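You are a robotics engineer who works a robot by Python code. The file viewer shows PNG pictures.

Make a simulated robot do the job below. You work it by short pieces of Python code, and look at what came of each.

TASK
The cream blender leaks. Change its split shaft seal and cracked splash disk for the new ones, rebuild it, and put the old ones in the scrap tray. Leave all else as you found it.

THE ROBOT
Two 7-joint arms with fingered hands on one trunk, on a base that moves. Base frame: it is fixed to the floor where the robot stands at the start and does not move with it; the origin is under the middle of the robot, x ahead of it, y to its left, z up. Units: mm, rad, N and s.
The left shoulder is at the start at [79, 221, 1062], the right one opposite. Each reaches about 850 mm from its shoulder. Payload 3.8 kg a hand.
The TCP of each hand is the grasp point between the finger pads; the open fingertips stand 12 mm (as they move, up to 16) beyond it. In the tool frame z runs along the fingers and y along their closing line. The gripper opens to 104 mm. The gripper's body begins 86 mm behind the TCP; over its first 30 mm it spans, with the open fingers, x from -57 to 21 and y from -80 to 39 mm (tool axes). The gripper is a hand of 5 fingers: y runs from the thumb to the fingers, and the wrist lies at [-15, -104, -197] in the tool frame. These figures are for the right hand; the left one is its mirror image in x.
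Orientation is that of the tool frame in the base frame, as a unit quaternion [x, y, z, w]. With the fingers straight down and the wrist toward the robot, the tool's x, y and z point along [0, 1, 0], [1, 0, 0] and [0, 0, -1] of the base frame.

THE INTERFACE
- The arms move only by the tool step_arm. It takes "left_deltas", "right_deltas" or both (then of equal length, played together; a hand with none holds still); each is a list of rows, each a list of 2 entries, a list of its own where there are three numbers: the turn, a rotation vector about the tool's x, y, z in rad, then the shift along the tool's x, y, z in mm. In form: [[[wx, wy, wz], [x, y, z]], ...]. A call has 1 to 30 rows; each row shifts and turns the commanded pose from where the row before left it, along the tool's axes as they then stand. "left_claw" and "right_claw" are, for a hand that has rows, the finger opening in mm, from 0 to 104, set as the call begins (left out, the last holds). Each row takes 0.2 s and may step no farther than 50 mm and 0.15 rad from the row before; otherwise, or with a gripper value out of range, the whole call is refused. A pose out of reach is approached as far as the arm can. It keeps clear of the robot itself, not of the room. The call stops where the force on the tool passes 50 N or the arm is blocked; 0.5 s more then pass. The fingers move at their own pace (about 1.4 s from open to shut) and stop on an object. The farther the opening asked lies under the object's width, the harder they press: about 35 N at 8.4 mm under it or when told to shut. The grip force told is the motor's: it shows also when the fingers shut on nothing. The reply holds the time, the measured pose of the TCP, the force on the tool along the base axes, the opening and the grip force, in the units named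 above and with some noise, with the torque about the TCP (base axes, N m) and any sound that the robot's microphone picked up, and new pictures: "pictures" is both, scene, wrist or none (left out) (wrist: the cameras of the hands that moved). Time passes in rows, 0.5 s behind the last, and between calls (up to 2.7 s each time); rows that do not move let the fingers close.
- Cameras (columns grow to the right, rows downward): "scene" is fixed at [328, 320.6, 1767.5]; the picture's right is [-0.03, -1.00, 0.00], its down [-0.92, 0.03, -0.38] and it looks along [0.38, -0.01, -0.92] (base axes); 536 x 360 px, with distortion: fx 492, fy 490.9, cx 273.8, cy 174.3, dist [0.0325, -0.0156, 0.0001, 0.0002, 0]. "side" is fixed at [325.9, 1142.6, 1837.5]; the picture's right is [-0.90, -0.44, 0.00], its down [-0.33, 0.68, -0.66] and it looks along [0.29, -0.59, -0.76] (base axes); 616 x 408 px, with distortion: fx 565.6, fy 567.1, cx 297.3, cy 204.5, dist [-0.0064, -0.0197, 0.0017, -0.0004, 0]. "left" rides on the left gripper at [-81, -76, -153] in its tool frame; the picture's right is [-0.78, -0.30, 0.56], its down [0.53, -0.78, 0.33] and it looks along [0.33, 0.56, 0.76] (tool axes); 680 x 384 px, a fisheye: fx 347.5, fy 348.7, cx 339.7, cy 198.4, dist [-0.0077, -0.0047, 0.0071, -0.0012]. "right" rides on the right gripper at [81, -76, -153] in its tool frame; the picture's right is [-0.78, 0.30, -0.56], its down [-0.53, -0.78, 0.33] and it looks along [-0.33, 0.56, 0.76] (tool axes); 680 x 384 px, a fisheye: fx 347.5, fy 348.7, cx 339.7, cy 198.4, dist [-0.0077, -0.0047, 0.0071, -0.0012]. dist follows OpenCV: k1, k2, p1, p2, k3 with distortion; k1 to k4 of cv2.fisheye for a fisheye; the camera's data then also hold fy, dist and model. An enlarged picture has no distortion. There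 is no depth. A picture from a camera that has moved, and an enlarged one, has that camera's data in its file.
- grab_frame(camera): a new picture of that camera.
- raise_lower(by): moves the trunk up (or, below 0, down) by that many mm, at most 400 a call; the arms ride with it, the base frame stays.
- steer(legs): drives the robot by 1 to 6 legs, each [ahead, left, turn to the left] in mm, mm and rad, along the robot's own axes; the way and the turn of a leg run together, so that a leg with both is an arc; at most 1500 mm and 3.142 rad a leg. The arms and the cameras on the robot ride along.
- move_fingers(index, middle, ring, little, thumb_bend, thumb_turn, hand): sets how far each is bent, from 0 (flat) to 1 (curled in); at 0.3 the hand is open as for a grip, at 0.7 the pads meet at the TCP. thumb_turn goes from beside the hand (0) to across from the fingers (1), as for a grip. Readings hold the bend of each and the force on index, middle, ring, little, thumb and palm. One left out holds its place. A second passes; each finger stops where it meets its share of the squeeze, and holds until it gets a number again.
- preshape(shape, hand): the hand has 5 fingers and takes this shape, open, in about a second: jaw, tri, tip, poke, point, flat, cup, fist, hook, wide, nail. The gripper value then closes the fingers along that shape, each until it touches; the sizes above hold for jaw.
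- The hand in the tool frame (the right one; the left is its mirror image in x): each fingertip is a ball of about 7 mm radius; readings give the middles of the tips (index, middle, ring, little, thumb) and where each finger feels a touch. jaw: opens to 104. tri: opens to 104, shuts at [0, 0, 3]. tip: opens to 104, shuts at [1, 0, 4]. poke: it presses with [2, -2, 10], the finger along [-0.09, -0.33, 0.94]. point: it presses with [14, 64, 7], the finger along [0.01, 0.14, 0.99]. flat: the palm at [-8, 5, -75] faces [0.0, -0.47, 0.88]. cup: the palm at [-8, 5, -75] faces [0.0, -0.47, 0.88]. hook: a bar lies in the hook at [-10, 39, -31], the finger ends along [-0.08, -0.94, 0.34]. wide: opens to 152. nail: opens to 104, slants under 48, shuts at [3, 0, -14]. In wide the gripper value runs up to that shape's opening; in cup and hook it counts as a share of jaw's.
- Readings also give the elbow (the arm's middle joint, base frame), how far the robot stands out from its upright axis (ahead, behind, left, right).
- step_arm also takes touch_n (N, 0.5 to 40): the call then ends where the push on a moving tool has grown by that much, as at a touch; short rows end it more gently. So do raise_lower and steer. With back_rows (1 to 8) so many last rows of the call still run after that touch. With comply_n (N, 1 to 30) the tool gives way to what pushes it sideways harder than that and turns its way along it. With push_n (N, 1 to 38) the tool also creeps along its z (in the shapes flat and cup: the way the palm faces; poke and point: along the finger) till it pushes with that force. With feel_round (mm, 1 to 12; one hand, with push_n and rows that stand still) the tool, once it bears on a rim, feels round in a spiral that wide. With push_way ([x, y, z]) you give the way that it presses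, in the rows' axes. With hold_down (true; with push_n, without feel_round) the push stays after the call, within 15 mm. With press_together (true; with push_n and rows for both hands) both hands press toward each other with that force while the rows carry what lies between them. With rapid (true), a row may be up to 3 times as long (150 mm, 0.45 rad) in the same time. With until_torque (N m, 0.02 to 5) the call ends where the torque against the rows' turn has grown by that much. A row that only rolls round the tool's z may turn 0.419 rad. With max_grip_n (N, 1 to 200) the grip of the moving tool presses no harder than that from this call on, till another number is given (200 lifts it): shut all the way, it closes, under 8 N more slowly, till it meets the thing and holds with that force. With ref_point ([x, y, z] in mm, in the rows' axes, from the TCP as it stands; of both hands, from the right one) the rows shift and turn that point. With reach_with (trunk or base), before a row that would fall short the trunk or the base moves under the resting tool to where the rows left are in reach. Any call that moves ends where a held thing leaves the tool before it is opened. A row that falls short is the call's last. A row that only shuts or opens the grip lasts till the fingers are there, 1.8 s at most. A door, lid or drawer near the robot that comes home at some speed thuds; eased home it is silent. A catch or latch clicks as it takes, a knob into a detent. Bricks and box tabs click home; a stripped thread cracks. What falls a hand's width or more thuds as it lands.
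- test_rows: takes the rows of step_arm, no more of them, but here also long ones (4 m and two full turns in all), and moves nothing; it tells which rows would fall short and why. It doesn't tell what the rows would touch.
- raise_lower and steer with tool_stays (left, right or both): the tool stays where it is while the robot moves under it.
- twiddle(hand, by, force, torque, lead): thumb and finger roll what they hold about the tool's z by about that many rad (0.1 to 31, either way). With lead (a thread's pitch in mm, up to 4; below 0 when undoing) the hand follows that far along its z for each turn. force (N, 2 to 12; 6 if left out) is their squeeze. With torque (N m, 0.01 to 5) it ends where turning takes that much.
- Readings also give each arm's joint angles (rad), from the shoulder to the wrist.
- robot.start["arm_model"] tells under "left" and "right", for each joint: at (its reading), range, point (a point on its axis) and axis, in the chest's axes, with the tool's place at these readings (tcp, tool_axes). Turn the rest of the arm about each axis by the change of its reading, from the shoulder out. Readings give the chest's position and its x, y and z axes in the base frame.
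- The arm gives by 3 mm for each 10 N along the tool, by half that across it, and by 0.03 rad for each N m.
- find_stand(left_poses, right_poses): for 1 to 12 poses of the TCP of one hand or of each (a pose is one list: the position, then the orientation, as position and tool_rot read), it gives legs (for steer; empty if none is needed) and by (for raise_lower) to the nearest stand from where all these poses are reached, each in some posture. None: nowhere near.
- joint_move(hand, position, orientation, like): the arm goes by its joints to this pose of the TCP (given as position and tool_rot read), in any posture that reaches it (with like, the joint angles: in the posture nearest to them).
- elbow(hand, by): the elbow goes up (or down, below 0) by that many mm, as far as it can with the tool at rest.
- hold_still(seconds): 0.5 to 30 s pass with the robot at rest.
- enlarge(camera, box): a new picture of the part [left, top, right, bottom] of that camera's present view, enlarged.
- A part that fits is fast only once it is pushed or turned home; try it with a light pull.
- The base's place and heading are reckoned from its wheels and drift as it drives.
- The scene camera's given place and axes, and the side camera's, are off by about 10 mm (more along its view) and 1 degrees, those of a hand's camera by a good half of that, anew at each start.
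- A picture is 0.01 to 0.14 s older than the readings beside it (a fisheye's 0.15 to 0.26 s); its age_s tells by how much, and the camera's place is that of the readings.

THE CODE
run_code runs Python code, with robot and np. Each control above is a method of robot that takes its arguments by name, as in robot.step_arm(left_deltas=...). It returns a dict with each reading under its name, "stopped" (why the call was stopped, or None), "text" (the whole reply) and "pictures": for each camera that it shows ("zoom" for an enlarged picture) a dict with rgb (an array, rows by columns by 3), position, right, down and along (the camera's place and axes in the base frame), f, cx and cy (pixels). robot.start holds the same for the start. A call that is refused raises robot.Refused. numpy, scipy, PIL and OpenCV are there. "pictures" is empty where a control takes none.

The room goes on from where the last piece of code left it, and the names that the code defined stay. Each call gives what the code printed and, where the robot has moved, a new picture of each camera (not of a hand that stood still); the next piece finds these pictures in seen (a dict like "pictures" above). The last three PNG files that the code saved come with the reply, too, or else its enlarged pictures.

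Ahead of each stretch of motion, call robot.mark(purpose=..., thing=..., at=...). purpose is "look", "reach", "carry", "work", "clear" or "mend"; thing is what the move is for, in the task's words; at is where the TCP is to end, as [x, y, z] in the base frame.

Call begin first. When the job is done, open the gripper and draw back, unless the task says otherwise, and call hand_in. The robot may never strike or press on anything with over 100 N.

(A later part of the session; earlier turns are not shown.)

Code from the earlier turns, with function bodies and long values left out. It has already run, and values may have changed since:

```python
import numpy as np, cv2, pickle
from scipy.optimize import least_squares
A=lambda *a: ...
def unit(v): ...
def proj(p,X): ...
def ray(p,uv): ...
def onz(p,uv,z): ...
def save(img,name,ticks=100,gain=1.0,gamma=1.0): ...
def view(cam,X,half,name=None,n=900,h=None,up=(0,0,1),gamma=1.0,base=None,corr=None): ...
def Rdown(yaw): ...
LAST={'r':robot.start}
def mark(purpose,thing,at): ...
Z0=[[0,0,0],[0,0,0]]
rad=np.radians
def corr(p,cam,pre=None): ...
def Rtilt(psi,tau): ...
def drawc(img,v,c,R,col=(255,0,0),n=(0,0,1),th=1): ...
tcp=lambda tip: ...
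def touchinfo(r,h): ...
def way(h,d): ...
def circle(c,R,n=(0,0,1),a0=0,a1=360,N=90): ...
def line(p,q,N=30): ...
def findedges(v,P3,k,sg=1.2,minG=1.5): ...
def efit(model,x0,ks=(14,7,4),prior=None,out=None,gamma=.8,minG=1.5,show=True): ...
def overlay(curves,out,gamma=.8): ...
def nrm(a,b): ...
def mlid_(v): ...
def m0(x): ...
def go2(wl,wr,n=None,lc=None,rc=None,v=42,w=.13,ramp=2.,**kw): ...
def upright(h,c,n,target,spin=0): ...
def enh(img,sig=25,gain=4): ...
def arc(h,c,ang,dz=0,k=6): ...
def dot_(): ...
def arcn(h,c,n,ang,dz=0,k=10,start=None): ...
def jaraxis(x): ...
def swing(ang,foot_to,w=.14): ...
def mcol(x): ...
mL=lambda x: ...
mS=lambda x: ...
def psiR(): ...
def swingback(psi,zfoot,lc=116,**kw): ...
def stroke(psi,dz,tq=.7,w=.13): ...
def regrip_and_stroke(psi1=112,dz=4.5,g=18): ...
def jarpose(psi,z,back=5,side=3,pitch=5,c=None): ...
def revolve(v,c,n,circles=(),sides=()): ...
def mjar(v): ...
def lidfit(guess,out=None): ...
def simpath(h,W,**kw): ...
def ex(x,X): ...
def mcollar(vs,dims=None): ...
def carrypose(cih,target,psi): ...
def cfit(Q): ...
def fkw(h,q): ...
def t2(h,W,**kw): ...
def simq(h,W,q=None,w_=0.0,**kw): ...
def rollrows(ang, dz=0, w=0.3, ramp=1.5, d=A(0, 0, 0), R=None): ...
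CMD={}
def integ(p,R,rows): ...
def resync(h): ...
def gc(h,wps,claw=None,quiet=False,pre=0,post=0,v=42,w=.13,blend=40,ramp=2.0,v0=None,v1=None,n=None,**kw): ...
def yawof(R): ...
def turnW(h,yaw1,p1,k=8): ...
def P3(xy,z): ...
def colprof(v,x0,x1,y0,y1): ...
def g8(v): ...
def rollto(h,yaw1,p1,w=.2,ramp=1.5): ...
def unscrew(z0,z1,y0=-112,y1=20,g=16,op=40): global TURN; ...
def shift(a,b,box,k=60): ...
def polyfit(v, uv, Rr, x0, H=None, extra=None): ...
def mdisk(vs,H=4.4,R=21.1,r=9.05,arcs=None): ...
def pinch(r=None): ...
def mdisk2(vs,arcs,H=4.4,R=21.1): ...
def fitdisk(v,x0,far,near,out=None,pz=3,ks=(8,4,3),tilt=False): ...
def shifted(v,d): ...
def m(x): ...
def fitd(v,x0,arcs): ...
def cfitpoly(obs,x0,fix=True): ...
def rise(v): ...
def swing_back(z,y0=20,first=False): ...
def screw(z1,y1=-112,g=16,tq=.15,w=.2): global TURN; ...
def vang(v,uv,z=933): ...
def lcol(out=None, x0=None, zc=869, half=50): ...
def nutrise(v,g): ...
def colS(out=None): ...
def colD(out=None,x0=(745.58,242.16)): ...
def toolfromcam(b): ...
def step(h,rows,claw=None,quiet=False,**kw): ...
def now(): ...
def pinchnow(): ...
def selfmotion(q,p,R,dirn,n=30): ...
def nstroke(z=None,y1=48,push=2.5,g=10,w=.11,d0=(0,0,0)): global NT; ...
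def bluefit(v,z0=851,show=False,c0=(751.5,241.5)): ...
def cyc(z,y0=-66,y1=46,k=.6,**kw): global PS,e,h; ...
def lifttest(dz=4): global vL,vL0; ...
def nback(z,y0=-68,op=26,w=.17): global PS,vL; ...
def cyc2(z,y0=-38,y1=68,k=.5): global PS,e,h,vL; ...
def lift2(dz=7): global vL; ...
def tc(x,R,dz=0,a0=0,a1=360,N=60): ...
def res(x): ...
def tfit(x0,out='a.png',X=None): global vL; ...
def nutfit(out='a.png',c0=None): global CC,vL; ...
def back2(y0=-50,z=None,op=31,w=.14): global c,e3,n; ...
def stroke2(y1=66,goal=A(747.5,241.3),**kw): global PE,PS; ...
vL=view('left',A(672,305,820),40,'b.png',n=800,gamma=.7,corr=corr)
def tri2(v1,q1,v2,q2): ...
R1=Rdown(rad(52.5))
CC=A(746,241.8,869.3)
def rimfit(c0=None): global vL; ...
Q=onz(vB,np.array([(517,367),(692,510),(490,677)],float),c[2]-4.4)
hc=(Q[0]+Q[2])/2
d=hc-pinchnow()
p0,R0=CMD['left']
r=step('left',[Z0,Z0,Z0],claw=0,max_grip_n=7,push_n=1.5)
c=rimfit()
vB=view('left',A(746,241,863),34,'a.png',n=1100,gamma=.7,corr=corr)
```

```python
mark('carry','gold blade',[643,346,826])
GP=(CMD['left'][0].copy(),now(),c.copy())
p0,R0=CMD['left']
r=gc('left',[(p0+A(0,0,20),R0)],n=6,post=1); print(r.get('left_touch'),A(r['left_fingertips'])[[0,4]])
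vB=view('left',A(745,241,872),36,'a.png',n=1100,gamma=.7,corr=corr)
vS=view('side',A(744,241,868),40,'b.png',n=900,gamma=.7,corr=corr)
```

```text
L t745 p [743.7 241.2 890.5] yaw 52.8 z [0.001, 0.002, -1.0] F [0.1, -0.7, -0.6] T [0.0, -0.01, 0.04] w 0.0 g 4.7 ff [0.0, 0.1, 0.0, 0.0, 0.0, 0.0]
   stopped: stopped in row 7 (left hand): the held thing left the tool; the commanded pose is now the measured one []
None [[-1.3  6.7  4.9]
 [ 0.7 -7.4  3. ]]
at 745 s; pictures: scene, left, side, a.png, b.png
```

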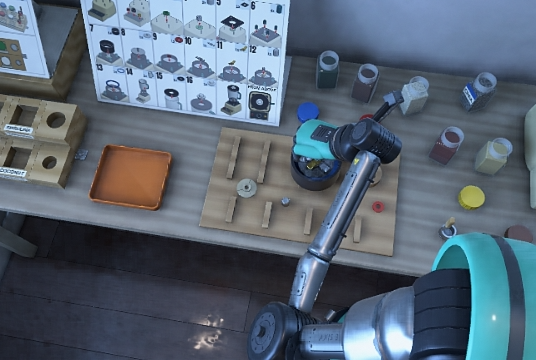

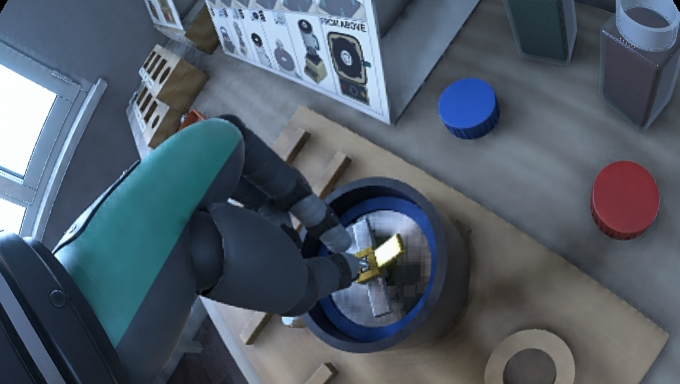

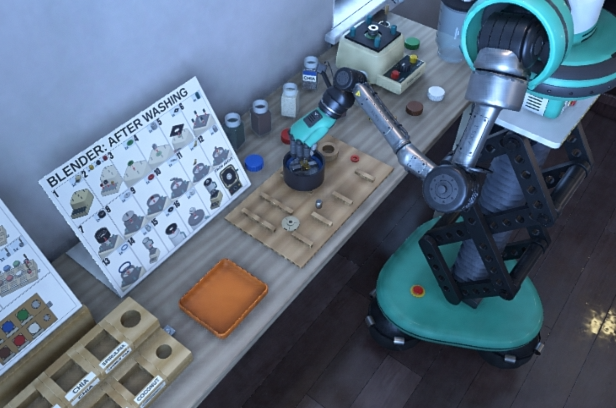

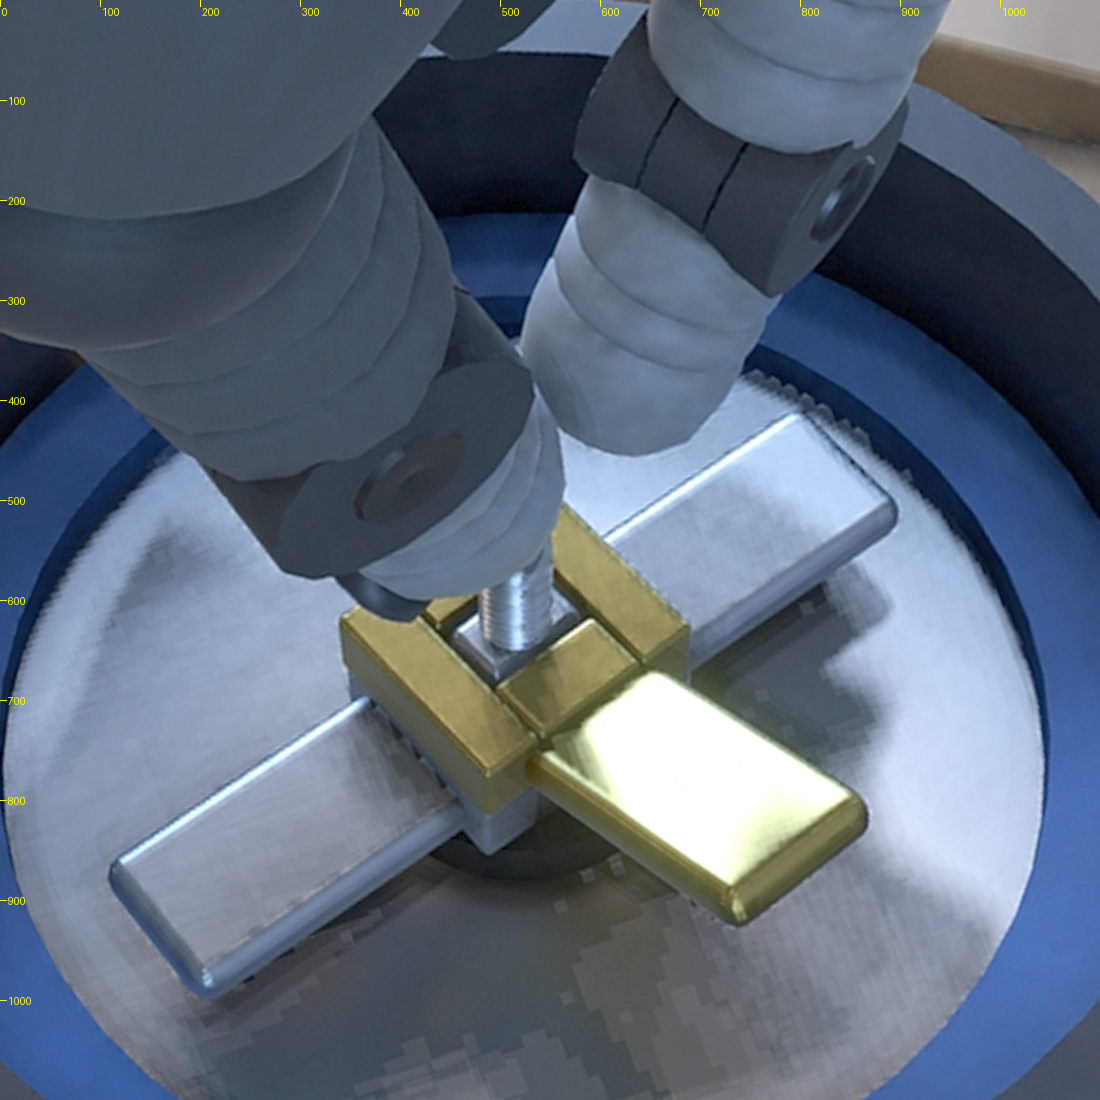

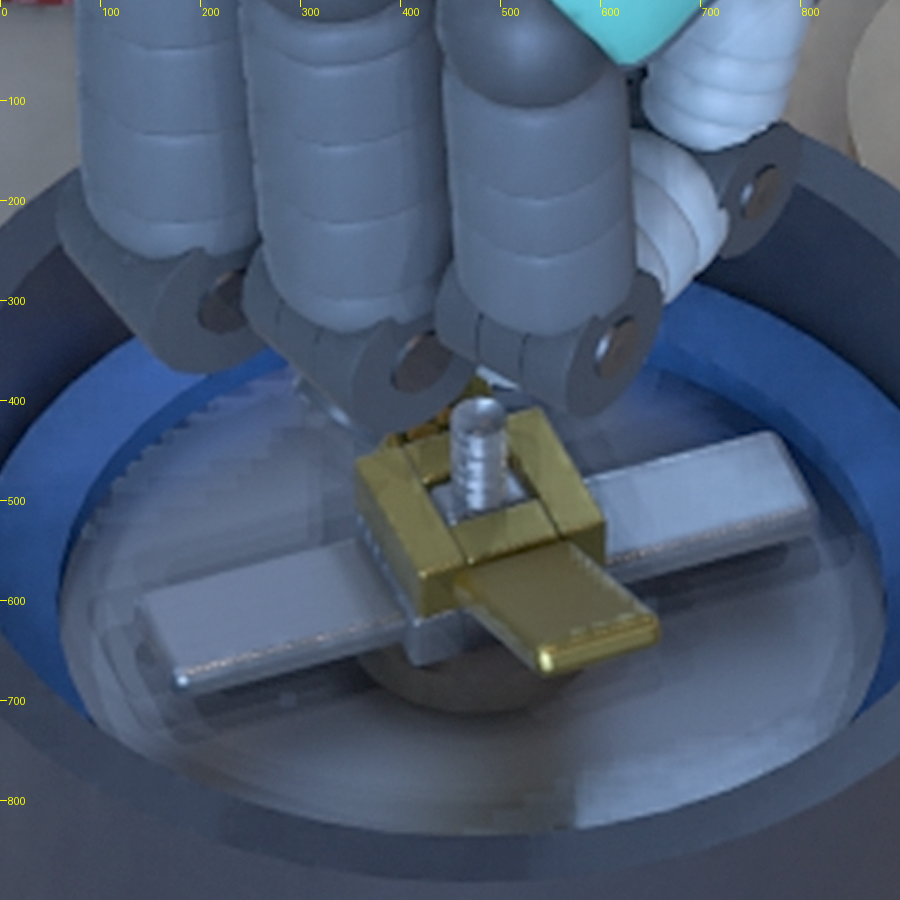

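```python
c=rimfit(); print(c)
Q=onz(vB,np.array([(341,620),(488,777),(689,630)],float),c[2]-4.4); hc=(Q[0]+Q[2])/2; print(hc,np.linalg.norm(Q[1]-Q[0]),np.linalg.norm(Q[2]-Q[1]),np.degrees(np.arctan2(*(Q[1]-Q[0])[1::-1])),np.degrees(np.arctan2(*(Q[2]-Q[1])[1::-1])))
YG=(np.degrees(np.arctan2(*(Q[1]-Q[0])[1::-1]))+np.degrees(np.arctan2(*(Q[2]-Q[1])[1::-1]))-90)/2; print(YG)
mark('mend','gold blade',[744.5,241.5,873])
resync('left')
r=step('left',rollto('left',YG,A(744.6,241.3,884),w=.16)+[Z0],claw=60)
c=rimfit(); print(c,pinchnow(),c-pinchnow(),A(r['left_fingertips'])[[0,4]])
vB=view('left',A(745,241,870),56,'a.png',n=1200,gamma=.7,corr=corr)
vS=view('side',A(743,241,875),60,'b.png',n=1000,gamma=.7,corr=corr)
```

```text
[743.23 240.47 869.44]
[742.87 239.24 865.04] 15.655607750040662 17.454510269846345 -43.11223895605294 47.26444639862776
-42.92389627871259
L t748 p [745.3 241.3 885.5] yaw -43.1 z [0.004, -0.0, -1.0] F [0.8, 1.0, 0.2] T [0.02, 0.0, 0.0] w 60.0 g 0.0 ff [0.0, 0.1, 0.0, 0.0, 0.0, 0.0]
[743.79 240.76 868.51] [744.33 243.27 881.49] [ -0.54  -2.5  -12.98] [[ -0.3  37.    3.7]
 [ -0.2 -37.5   2.9]]
at 747 s; pictures: scene, left, side, a.png, b.png
```

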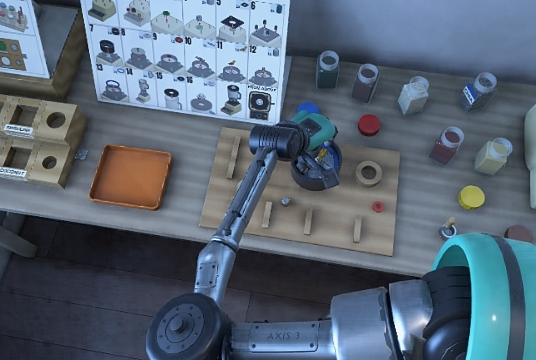

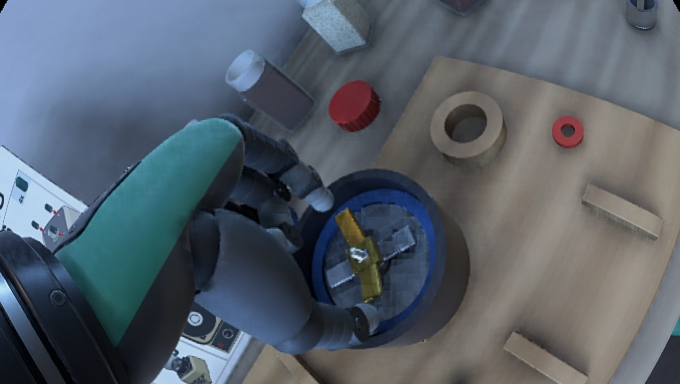

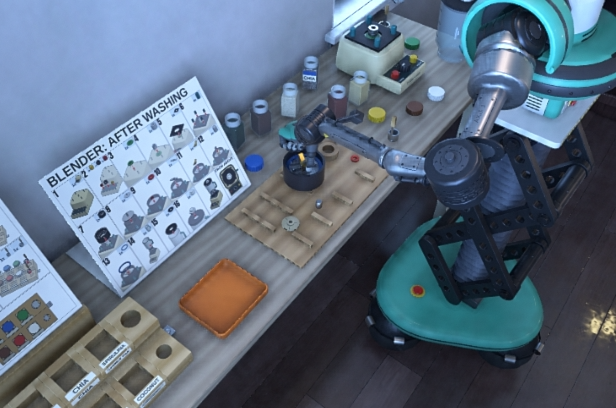

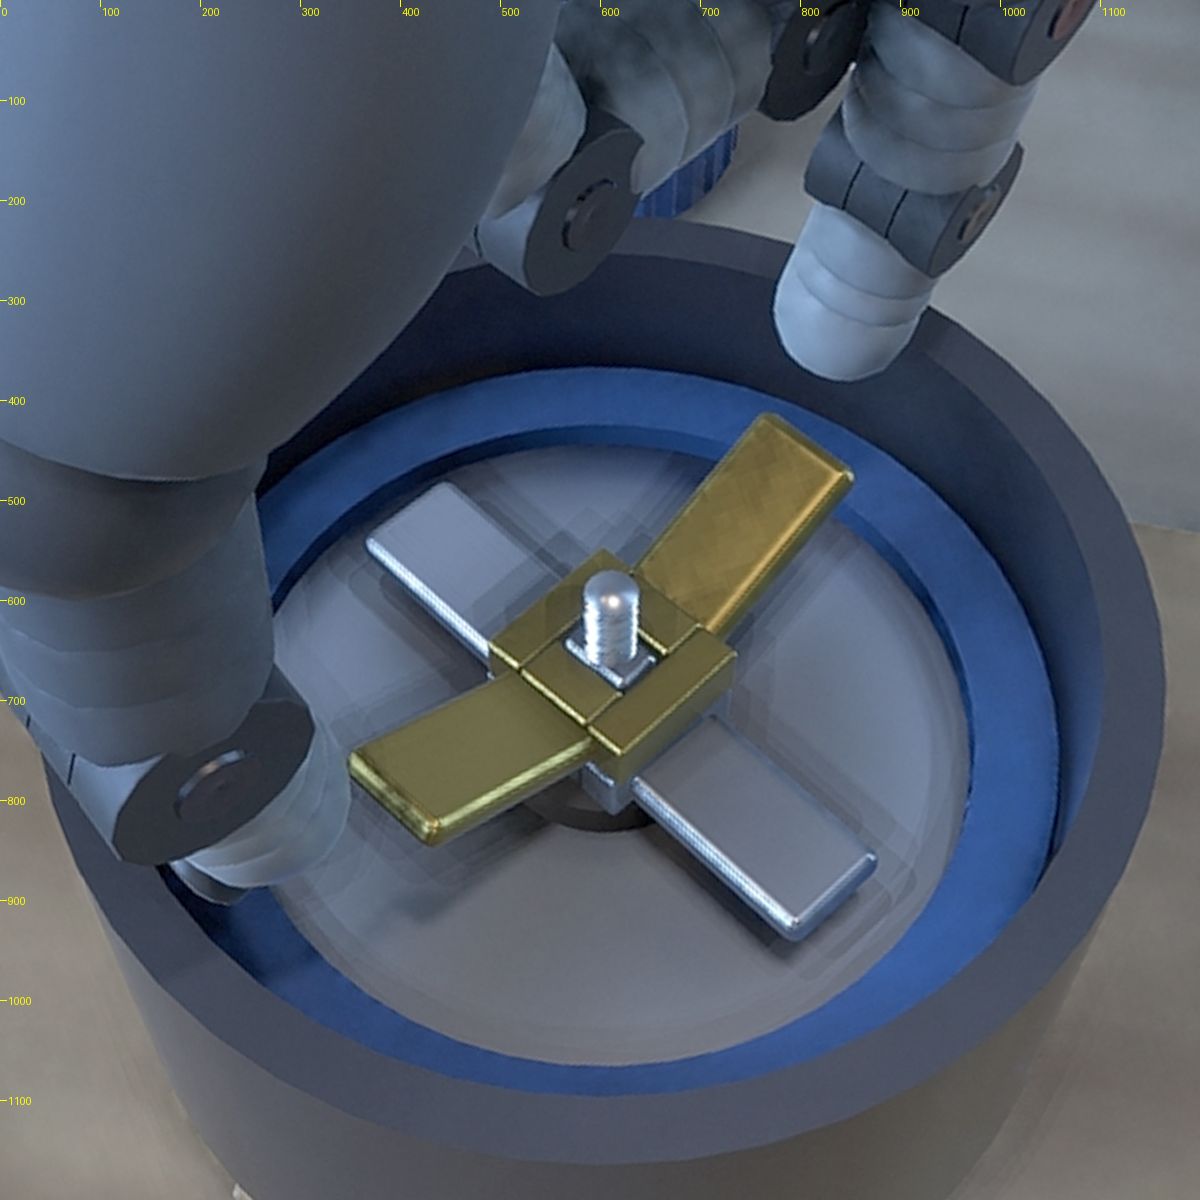

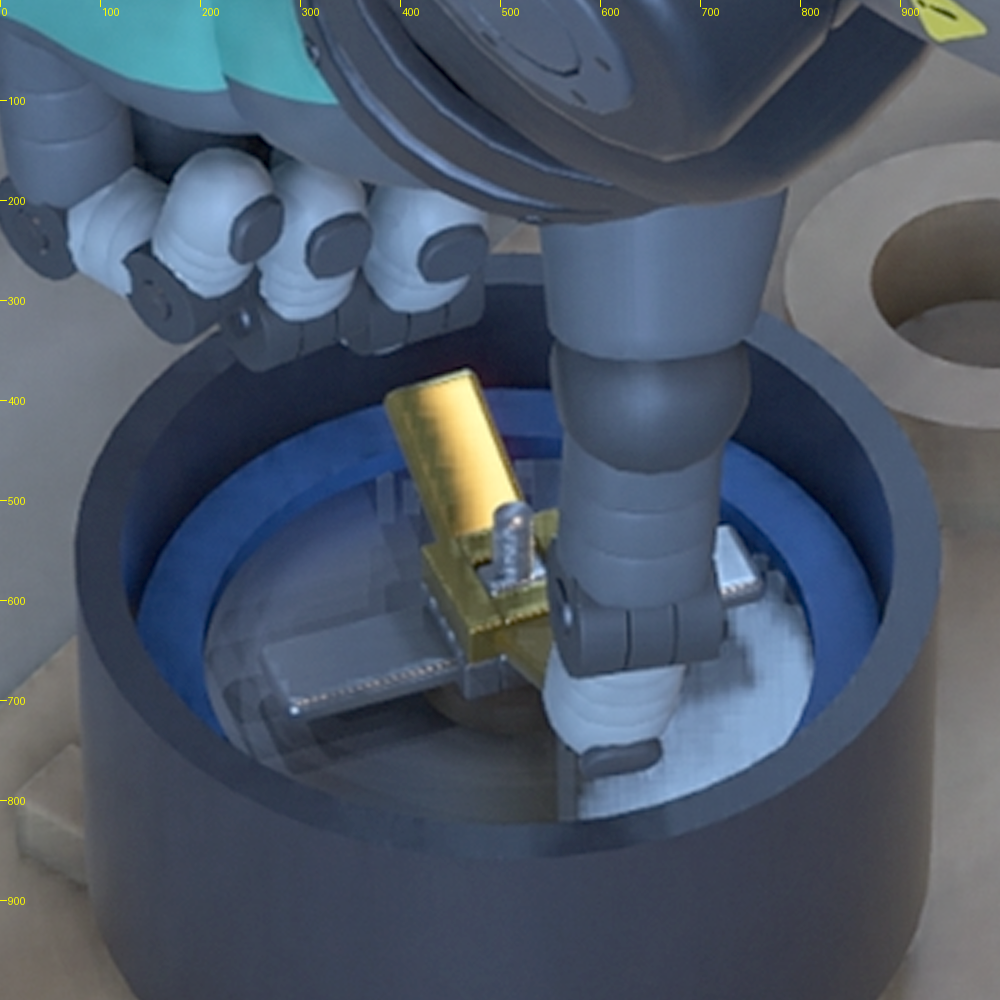

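```python
Q=onz(vB,np.array([(604,548),(736,652),(620,757),(490,648)],float),c[2]-4.4); hc=Q.mean(0); ug=unit(Q[0]+Q[1]-Q[2]-Q[3]); print(hc,np.linalg.norm(Q-np.roll(Q,1,0),axis=1),np.degrees(np.arctan2(ug[1],ug[0])))
vg=np.cross((0,0,1),ug)
def onplane(v,q,p0,nrm):
    d=ray(v,np.array([q],float))[0]; return v['position']+d*((p0-v['position'])@nrm)/(d@nrm)
for nm,q,s in (('far top L',(766,413),1),('far top R',(854,475),-1),('near top L',(351,754),1),('near top R',(433,824),-1),('near low R',(432,845),-1),('near low L',(350,772),1)):
    P_=onplane(vB,q,hc+vg*s*5.3,vg); print(nm,'r %.1f z-rim %.1f'%((P_-hc)@ug,P_[2]-c[2]))
p,R=now(); print(R.T@(hc-pinchnow()))
```

```text
[743.3  239.75 864.11] [16.01 17.5  16.   17.18] -42.3980041535037
far top L r 27.9 z-rim 1.8
far top R r 29.0 z-rim 0.2
near top L r -27.8 z-rim 4.3
near top R r -28.0 z-rim 5.3
near low R r -28.4 z-rim 2.0
near low L r -28.2 z-rim 1.7
[-3.41  1.58 17.36]
at 747 s; pictures: none, as the robot has not moved
```

```python
p0,R0=CMD['left']; d=R0@A(-3.1,1.1,0)
r=gc('left',[(p0+d+A(0,0,-3),R0),(p0+d+A(0,0,-11.5),R0)],n=7,blend=2,touch_n=2.2,post=1)
c=rimfit(); print(c,pinchnow(),R0.T@(c+A(-.5,-1,0)-pinchnow()),A(r['left_fingertips'])[[0,4]])
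vB=view('left',A(744,241,870),56,'a.png',n=1200,gamma=.7,corr=corr)
vS=view('side',A(743,241,870),60,'b.png',n=1000,gamma=.7,corr=corr)
```

```text
L t749 p [744.  236.9 873.8] yaw -43.1 z [0.006, 0.001, -1.0] F [-0.7, 0.5, -0.7] T [0.01, 0.0, 0.02] w 59.8 g 0.0 ff [0.2, 0.0, 0.0, 0.1, 0.0, 0.0]
[744.32 241.63 866.72] [743.38 239.8  868.93] [ 0.91 -0.24  2.21] [[ -0.3  37.    3.7]
 [ -0.2 -37.5   2.9]]
at 749 s; pictures: scene, left, side, a.png, b.png
```

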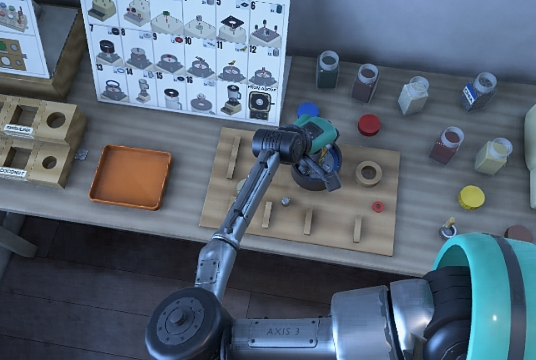

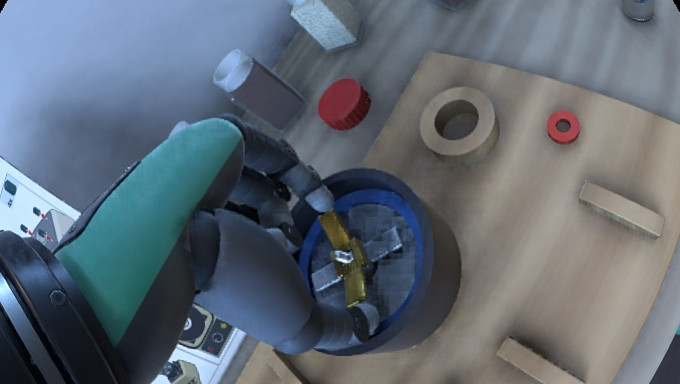

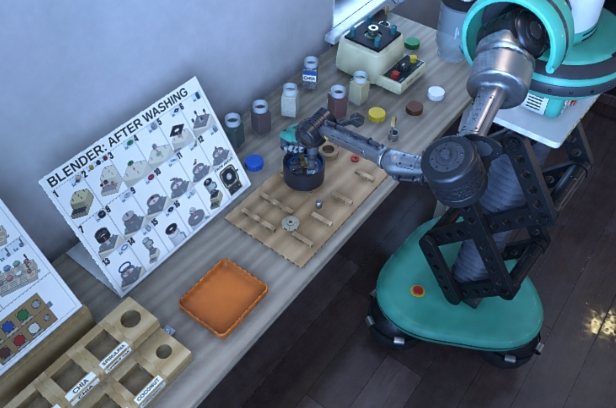

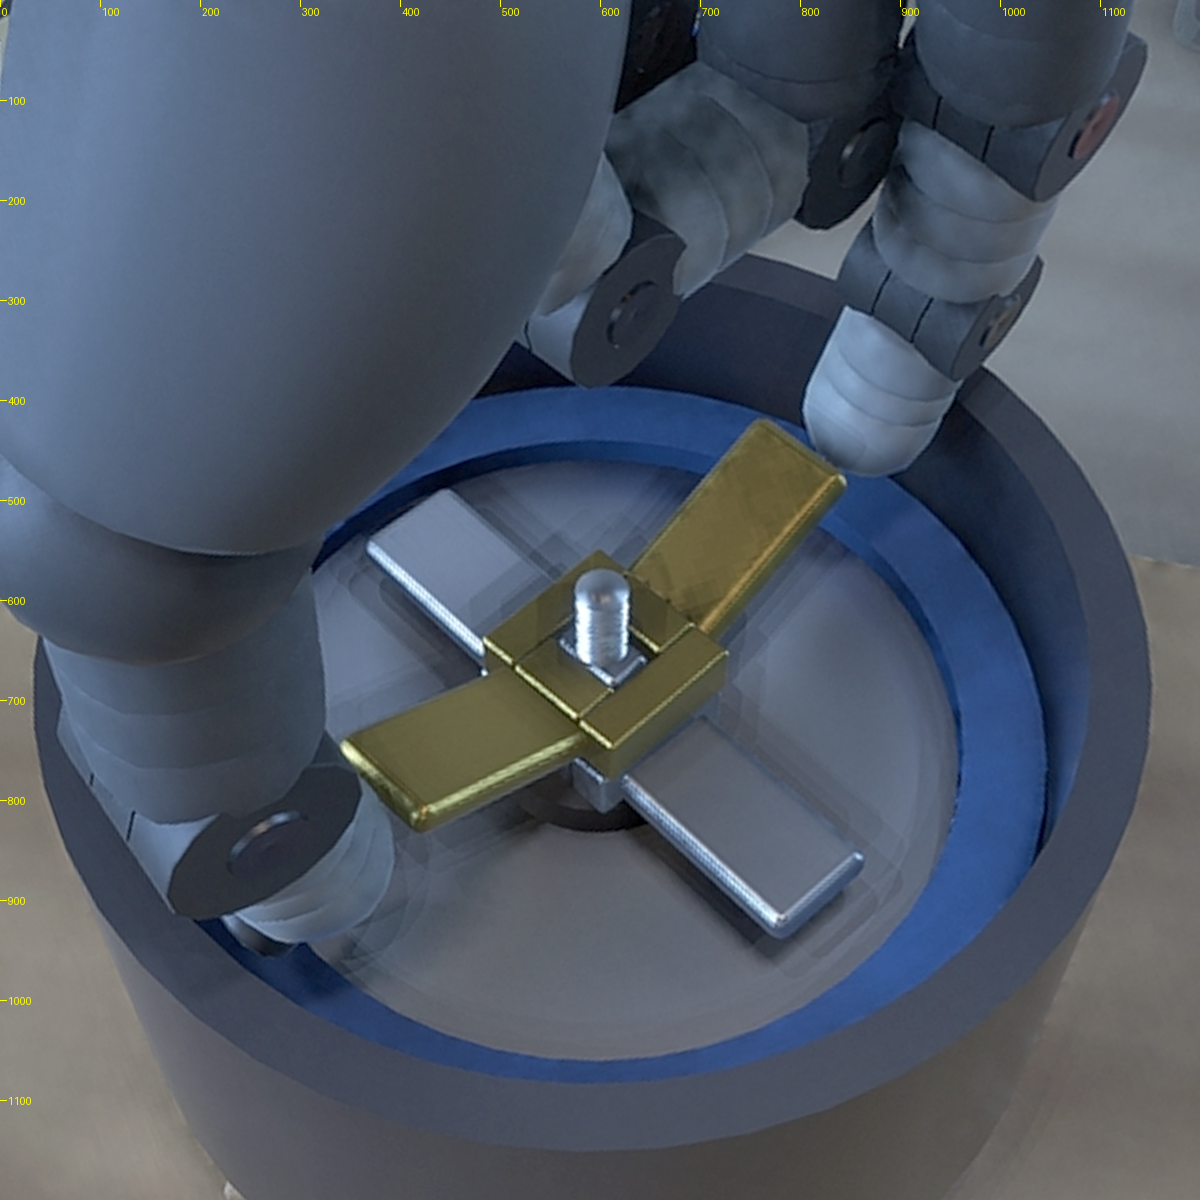

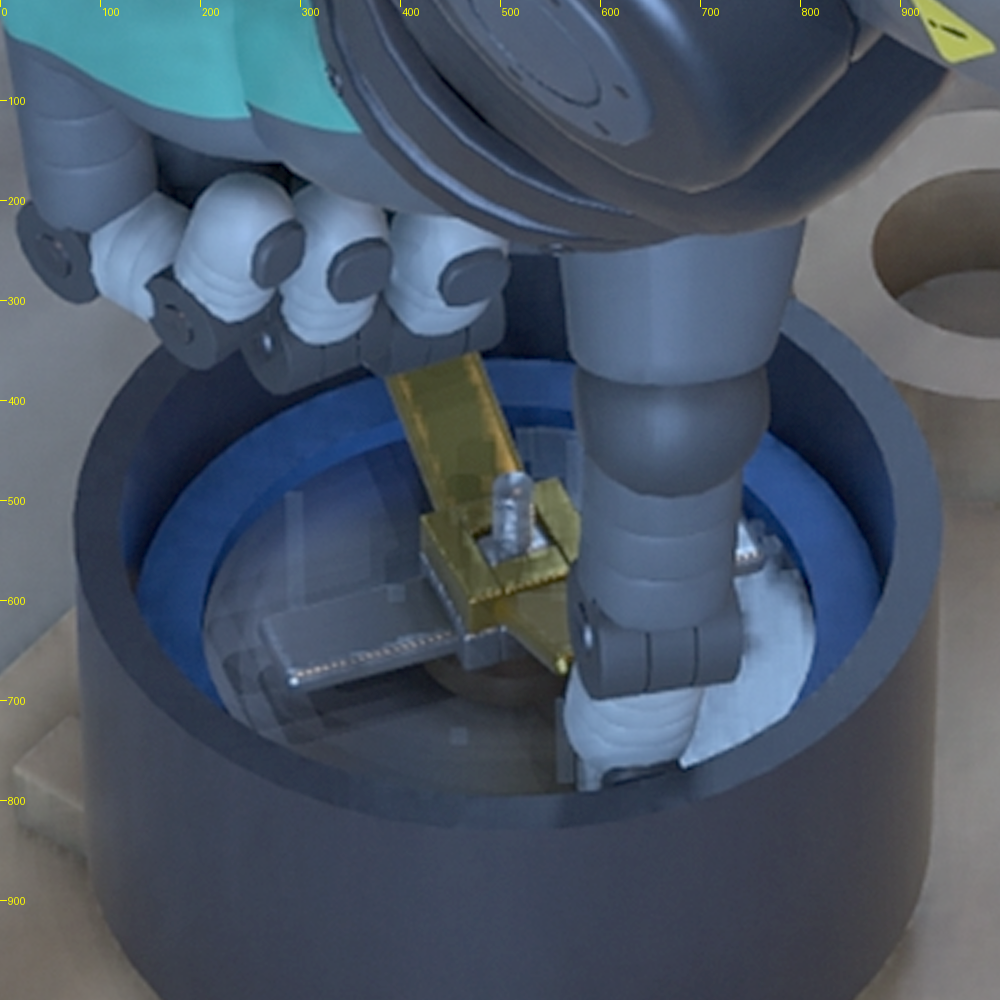

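```python
p,R=now(); T=A(LAST['r']['left_fingertips']); th=p+R@T[4]
def relfit(vl,ql,vs,qs_obj,qs_ref,ref):
    # object point on the hand camera's ray such that its offset from a hand point fits the fixed camera
    d=ray(vl,np.array([ql],float))[0]; f=lambda t:(proj(vs,vl['position']+d*t[0])-proj(vs,ref)-(A(qs_obj)-A(qs_ref)))
    s=least_squares(f,[200.]); return vl['position']+d*s.x[0],s.fun
qh=np.array([(598,549),(728,653),(611,748),(484,638)],float)
for z in (862.3,864.3,866.3):
    Q=onz(vB,qh,z); print(z,Q.mean(0),np.linalg.norm(Q-np.roll(Q,1,0),axis=1))
qm=proj(vB,onz(vB,qh,864.3).mean(0))
X,f=relfit(vB,qm,vS,(513,540),(632,725),th); print(X,f,R.T@(X-pinchnow()))
g=bluefit(vB,c0=(744,241),show=True)
im=g8(vS).copy()
off=A(513,540)-proj(vS,X)
for t in T:
    q=proj(vS,p+R@t)+off; cv2.circle(im,(int(q[0]),int(q[1])),58,(0,255,0),1)
save(im,'b.png')
```

```text
862.3 [744.24 240.48 862.3 ] [15.52 17.82 15.61 17.53]
864.3 [742.83 240.42 864.3 ] [15.32 17.6  15.41 17.31]
866.3 [741.42 240.36 866.3 ] [15.12 17.37 15.21 17.08]
[742.16 240.39 865.26] [ 8.66 10.71] [-0.42 -1.3   3.67]
gasket [745.86 241.47 845.65] 67 0.14
at 749 s; pictures: b.png
```

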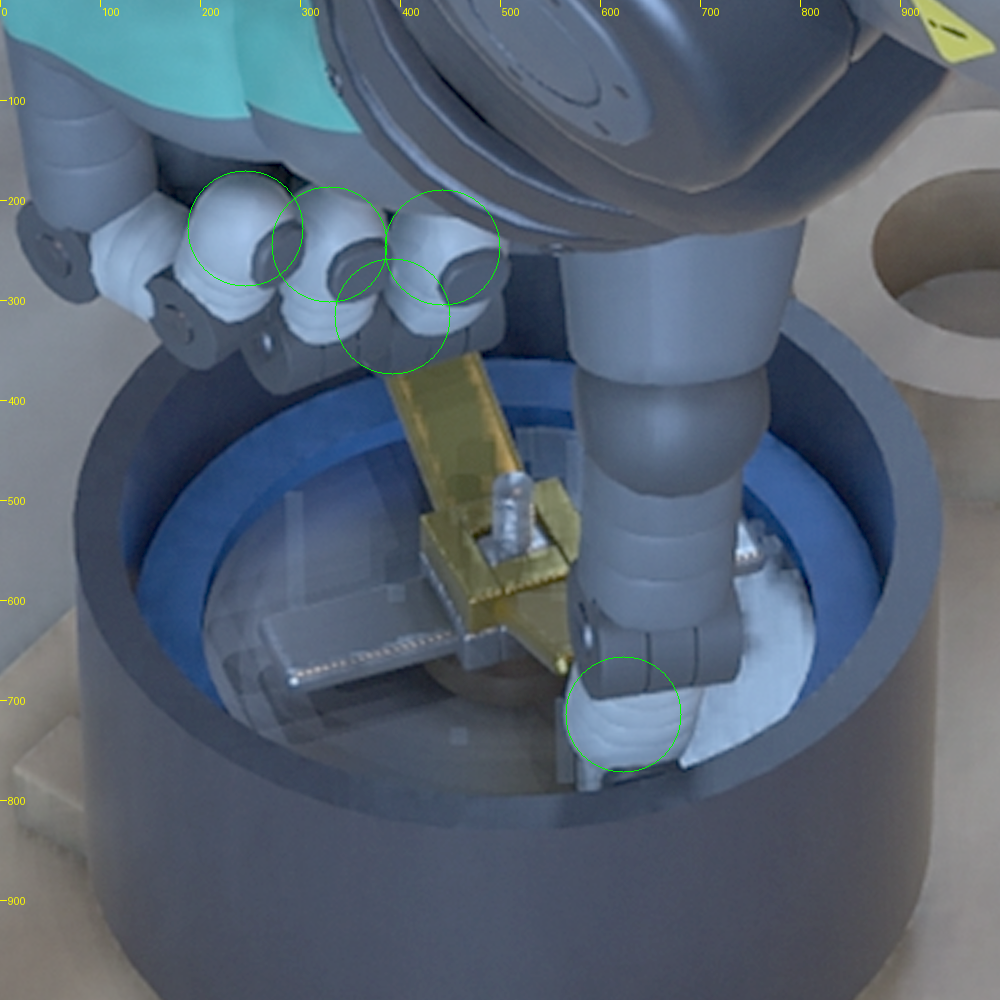

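```python
r=step('left',[Z0,Z0,Z0],claw=0,max_grip_n=5); print(r.get('left_touch'),A(r['left_fingertips'])[[0,4]])
vB=view('left',A(744,241,870),56,'a.png',n=1200,gamma=.7,corr=corr)
```

```text
L t751 p [744.  237.2 873.9] yaw -43.1 z [0.006, 0.002, -1.0] F [-0.6, 0.3, 0.2] T [-0.01, 0.01, -0.02] w 52.5 g 5.2 ff [4.2, 0.1, 0.1, 0.1, 4.7, 0.1]
[[0.6, 27.4, 0.5], None, None, None, [-0.4, -28.7, 2.3]] [[ -0.3  32.5   4.3]
 [ -0.5 -35.1   2.9]]
at 751 s; pictures: scene, left, side, a.png
```

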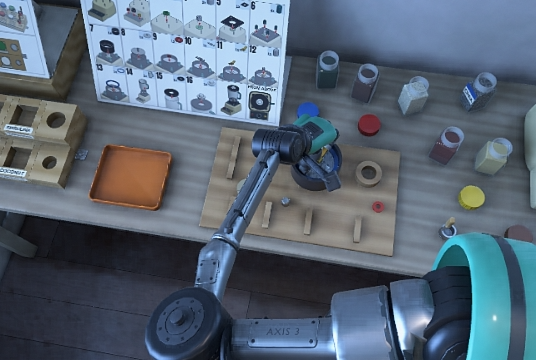

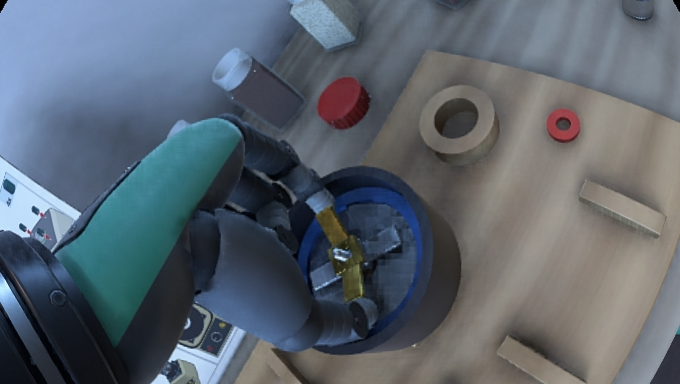

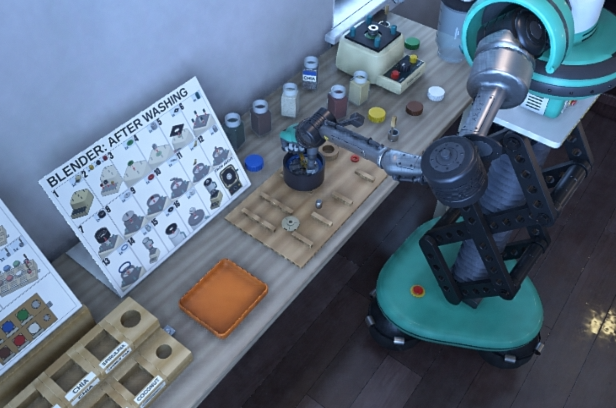

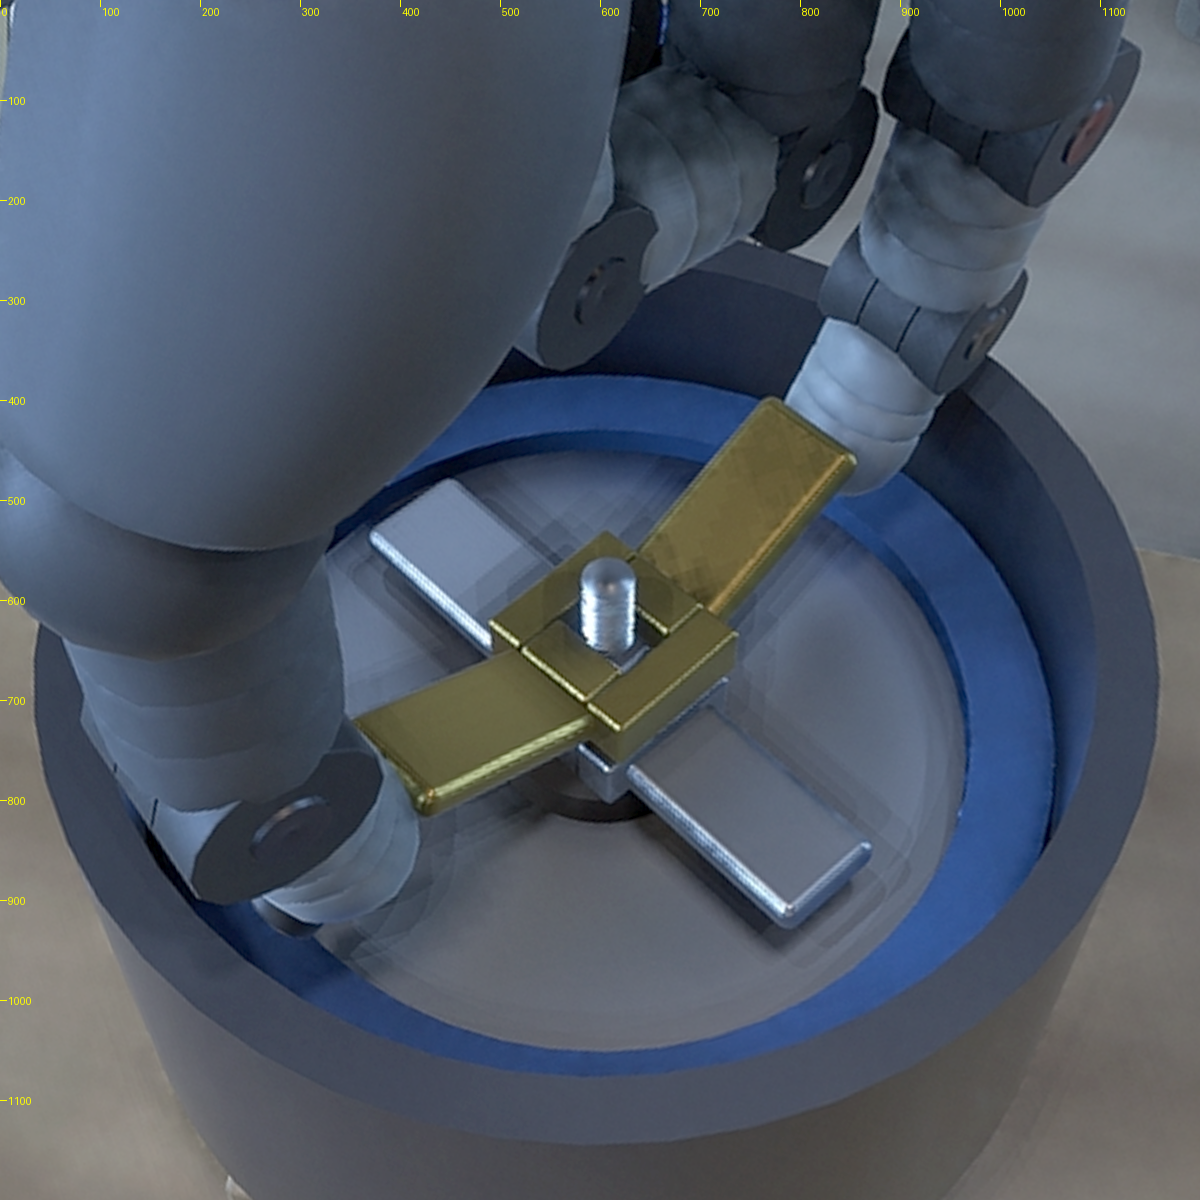

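```python
mark('carry','gold blade',[665,215,822])
GP=(CMD['left'][0].copy(),now(),vB)
p0,R0=CMD['left']
r=gc('left',[(p0+A(0,0,19),R0)],n=7,post=1); print(r.get('left_touch'),A(r['left_fingertips'])[[0,4]])
vB=view('left',A(744,241,878),56,'a.png',n=1200,gamma=.7,corr=corr)
vC=view('scene',A(690,270,830),130,'b.png',n=1000,gamma=.7,corr=corr)
```

```text
L t752 p [742.6 239.1 892.1] yaw -43.1 z [0.006, 0.001, -1.0] F [-0.1, 0.7, -0.7] T [0.01, 0.02, 0.01] w 52.7 g 4.7 ff [4.4, 0.0, 0.0, 0.1, 4.6, 0.1]
[[0.1, 28.5, 0.6], None, None, None, [-0.5, -29.2, 1.9]] [[ -0.3  32.5   4.3]
 [ -0.5 -35.1   2.9]]
at 753 s; pictures: scene, left, side, a.png, b.png
```

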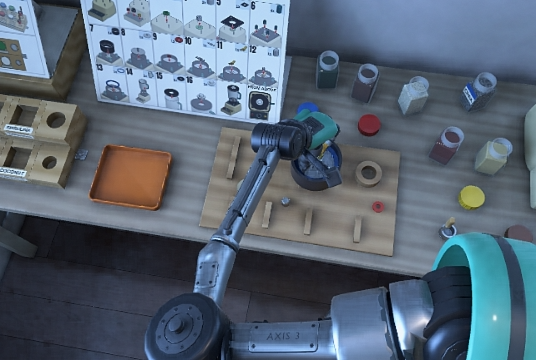

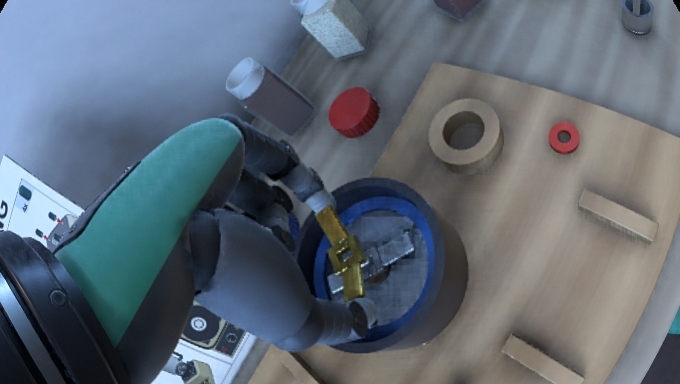

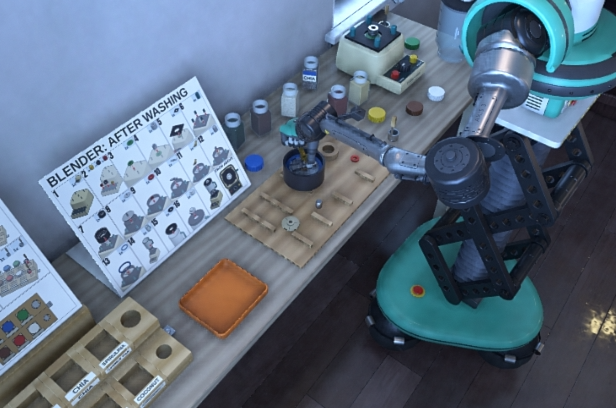

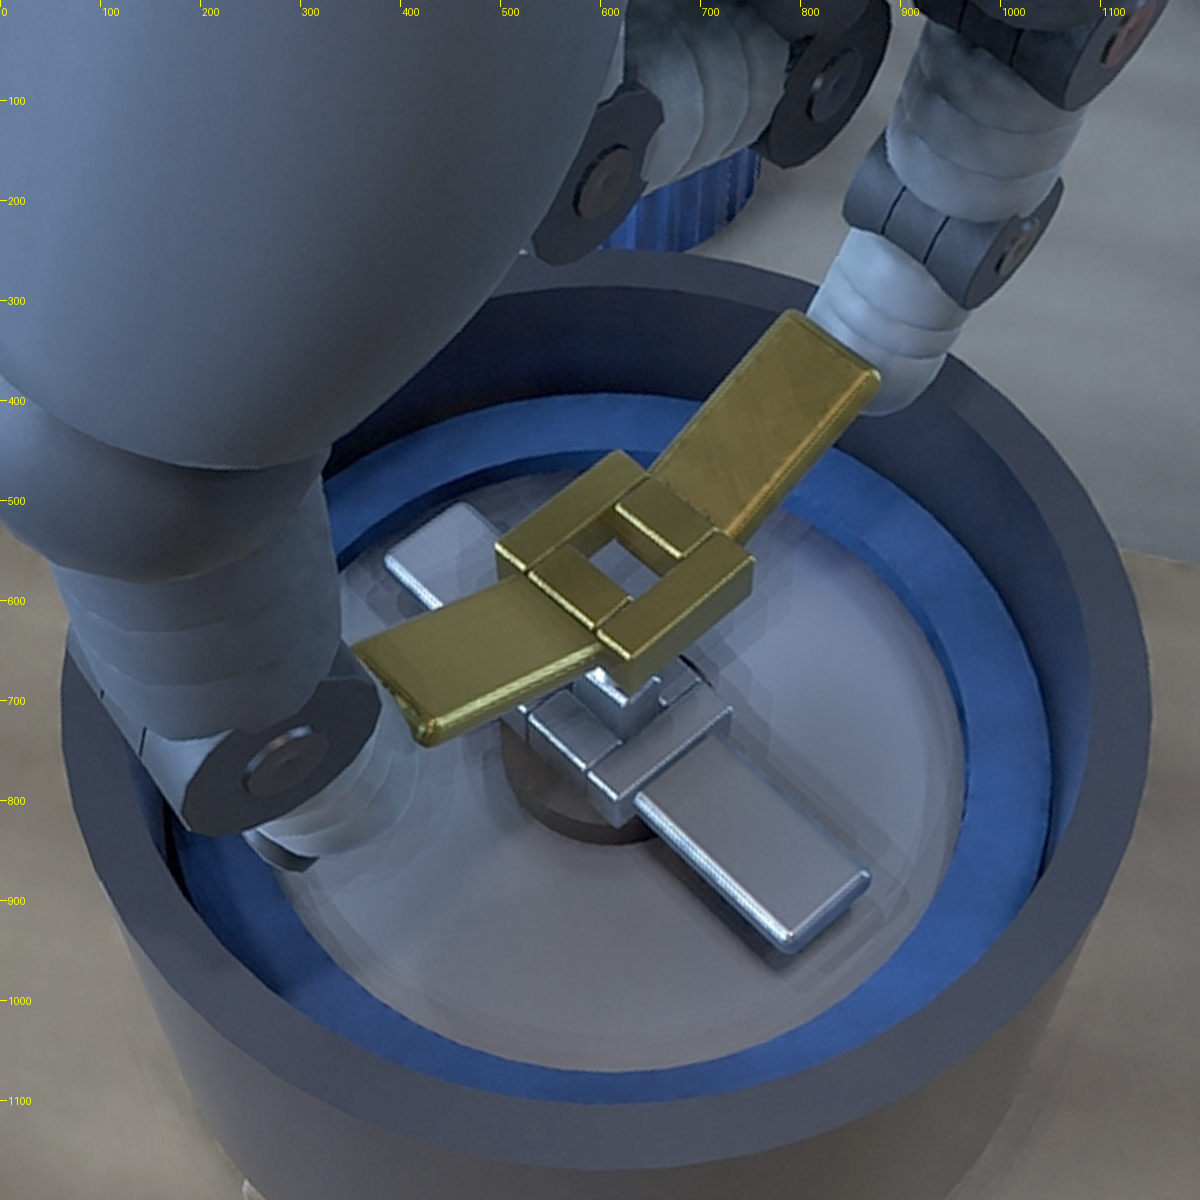

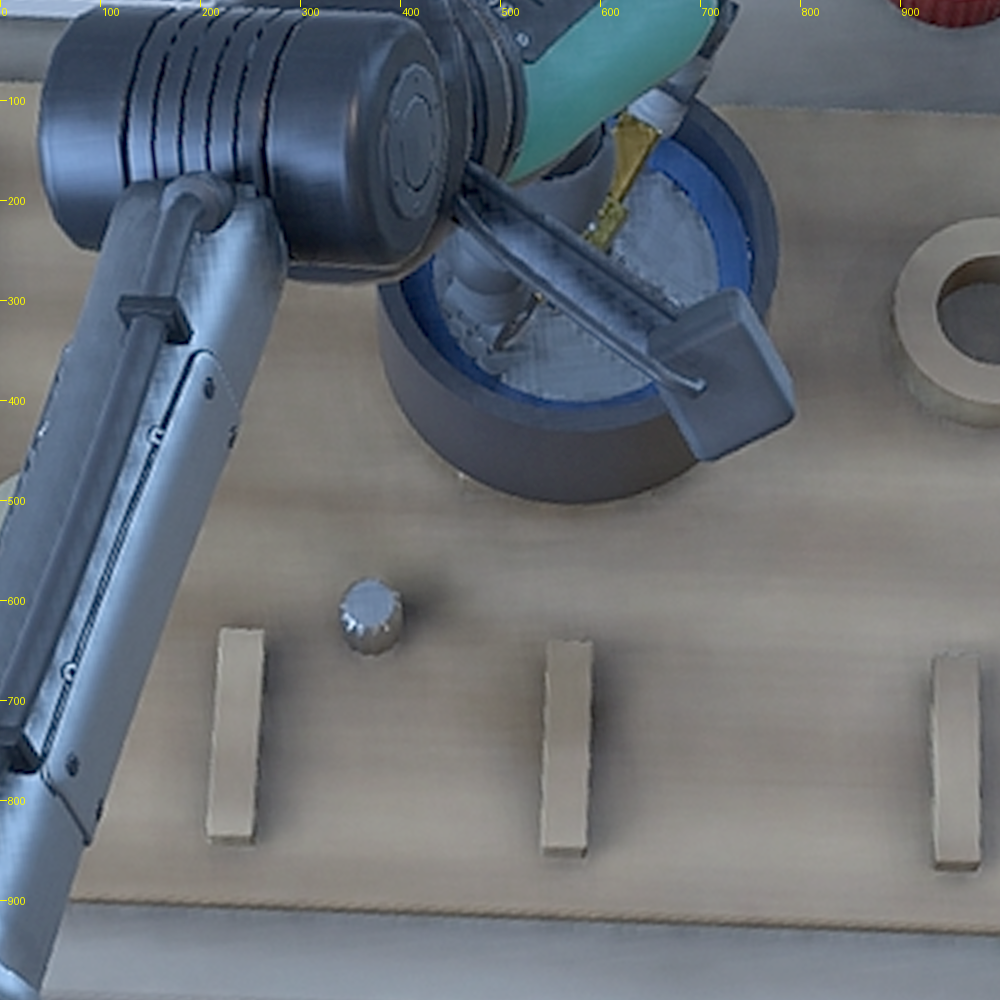

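```python
p0,R0=CMD['left']
W=[(A(715,232,896),R0),(A(660,216,888),R0),(A(634,209,848),R0),(A(634,209,828),R0)]
print(t2('left',W,blend=16,v=22))
mark('carry','gold blade',[634,209,820])
r=gc('left',W,blend=16,v=22)
if not r['stopped']:
    p0,R0=CMD['left']
    r=gc('left',[(p0+A(0,0,-12),R0)],n=7,touch_n=1.8)
    print(r.get('left_touch'))
vB=view('left',A(634,209,815),56,'a.png',n=1000,gamma=.7,corr=corr)
```

```text
(9, 'every row is in reach')
L t755 p [634.6 208.6 829. ] yaw -43.1 z [-0.001, 0.002, -1.0] F [-0.4, 0.6, -0.5] T [0.0, 0.02, 0.01] w 52.6 g 4.8 ff [4.2, 0.1, 0.0, 0.0, 4.4, 0.0]
L t757 p [634.8 208.3 820.5] yaw -43.1 z [0.002, 0.001, -1.0] F [-0.2, 1.5, 0.7] T [-0.02, -0.04, 0.0] w 52.2 g 5.2 ff [5.5, 0.0, 0.0, 0.1, 4.6, 0.1]
   stopped: stopped in row 7 (left hand): the force on the tool changed by as much as was asked; the commanded pose now lies on the row's line, as far along as the tool got []
[[-1.1, 29.9, 4.6], None, None, None, [0.3, -28.9, 1.3]]
at 757 s; pictures: scene, left, side, a.png
```

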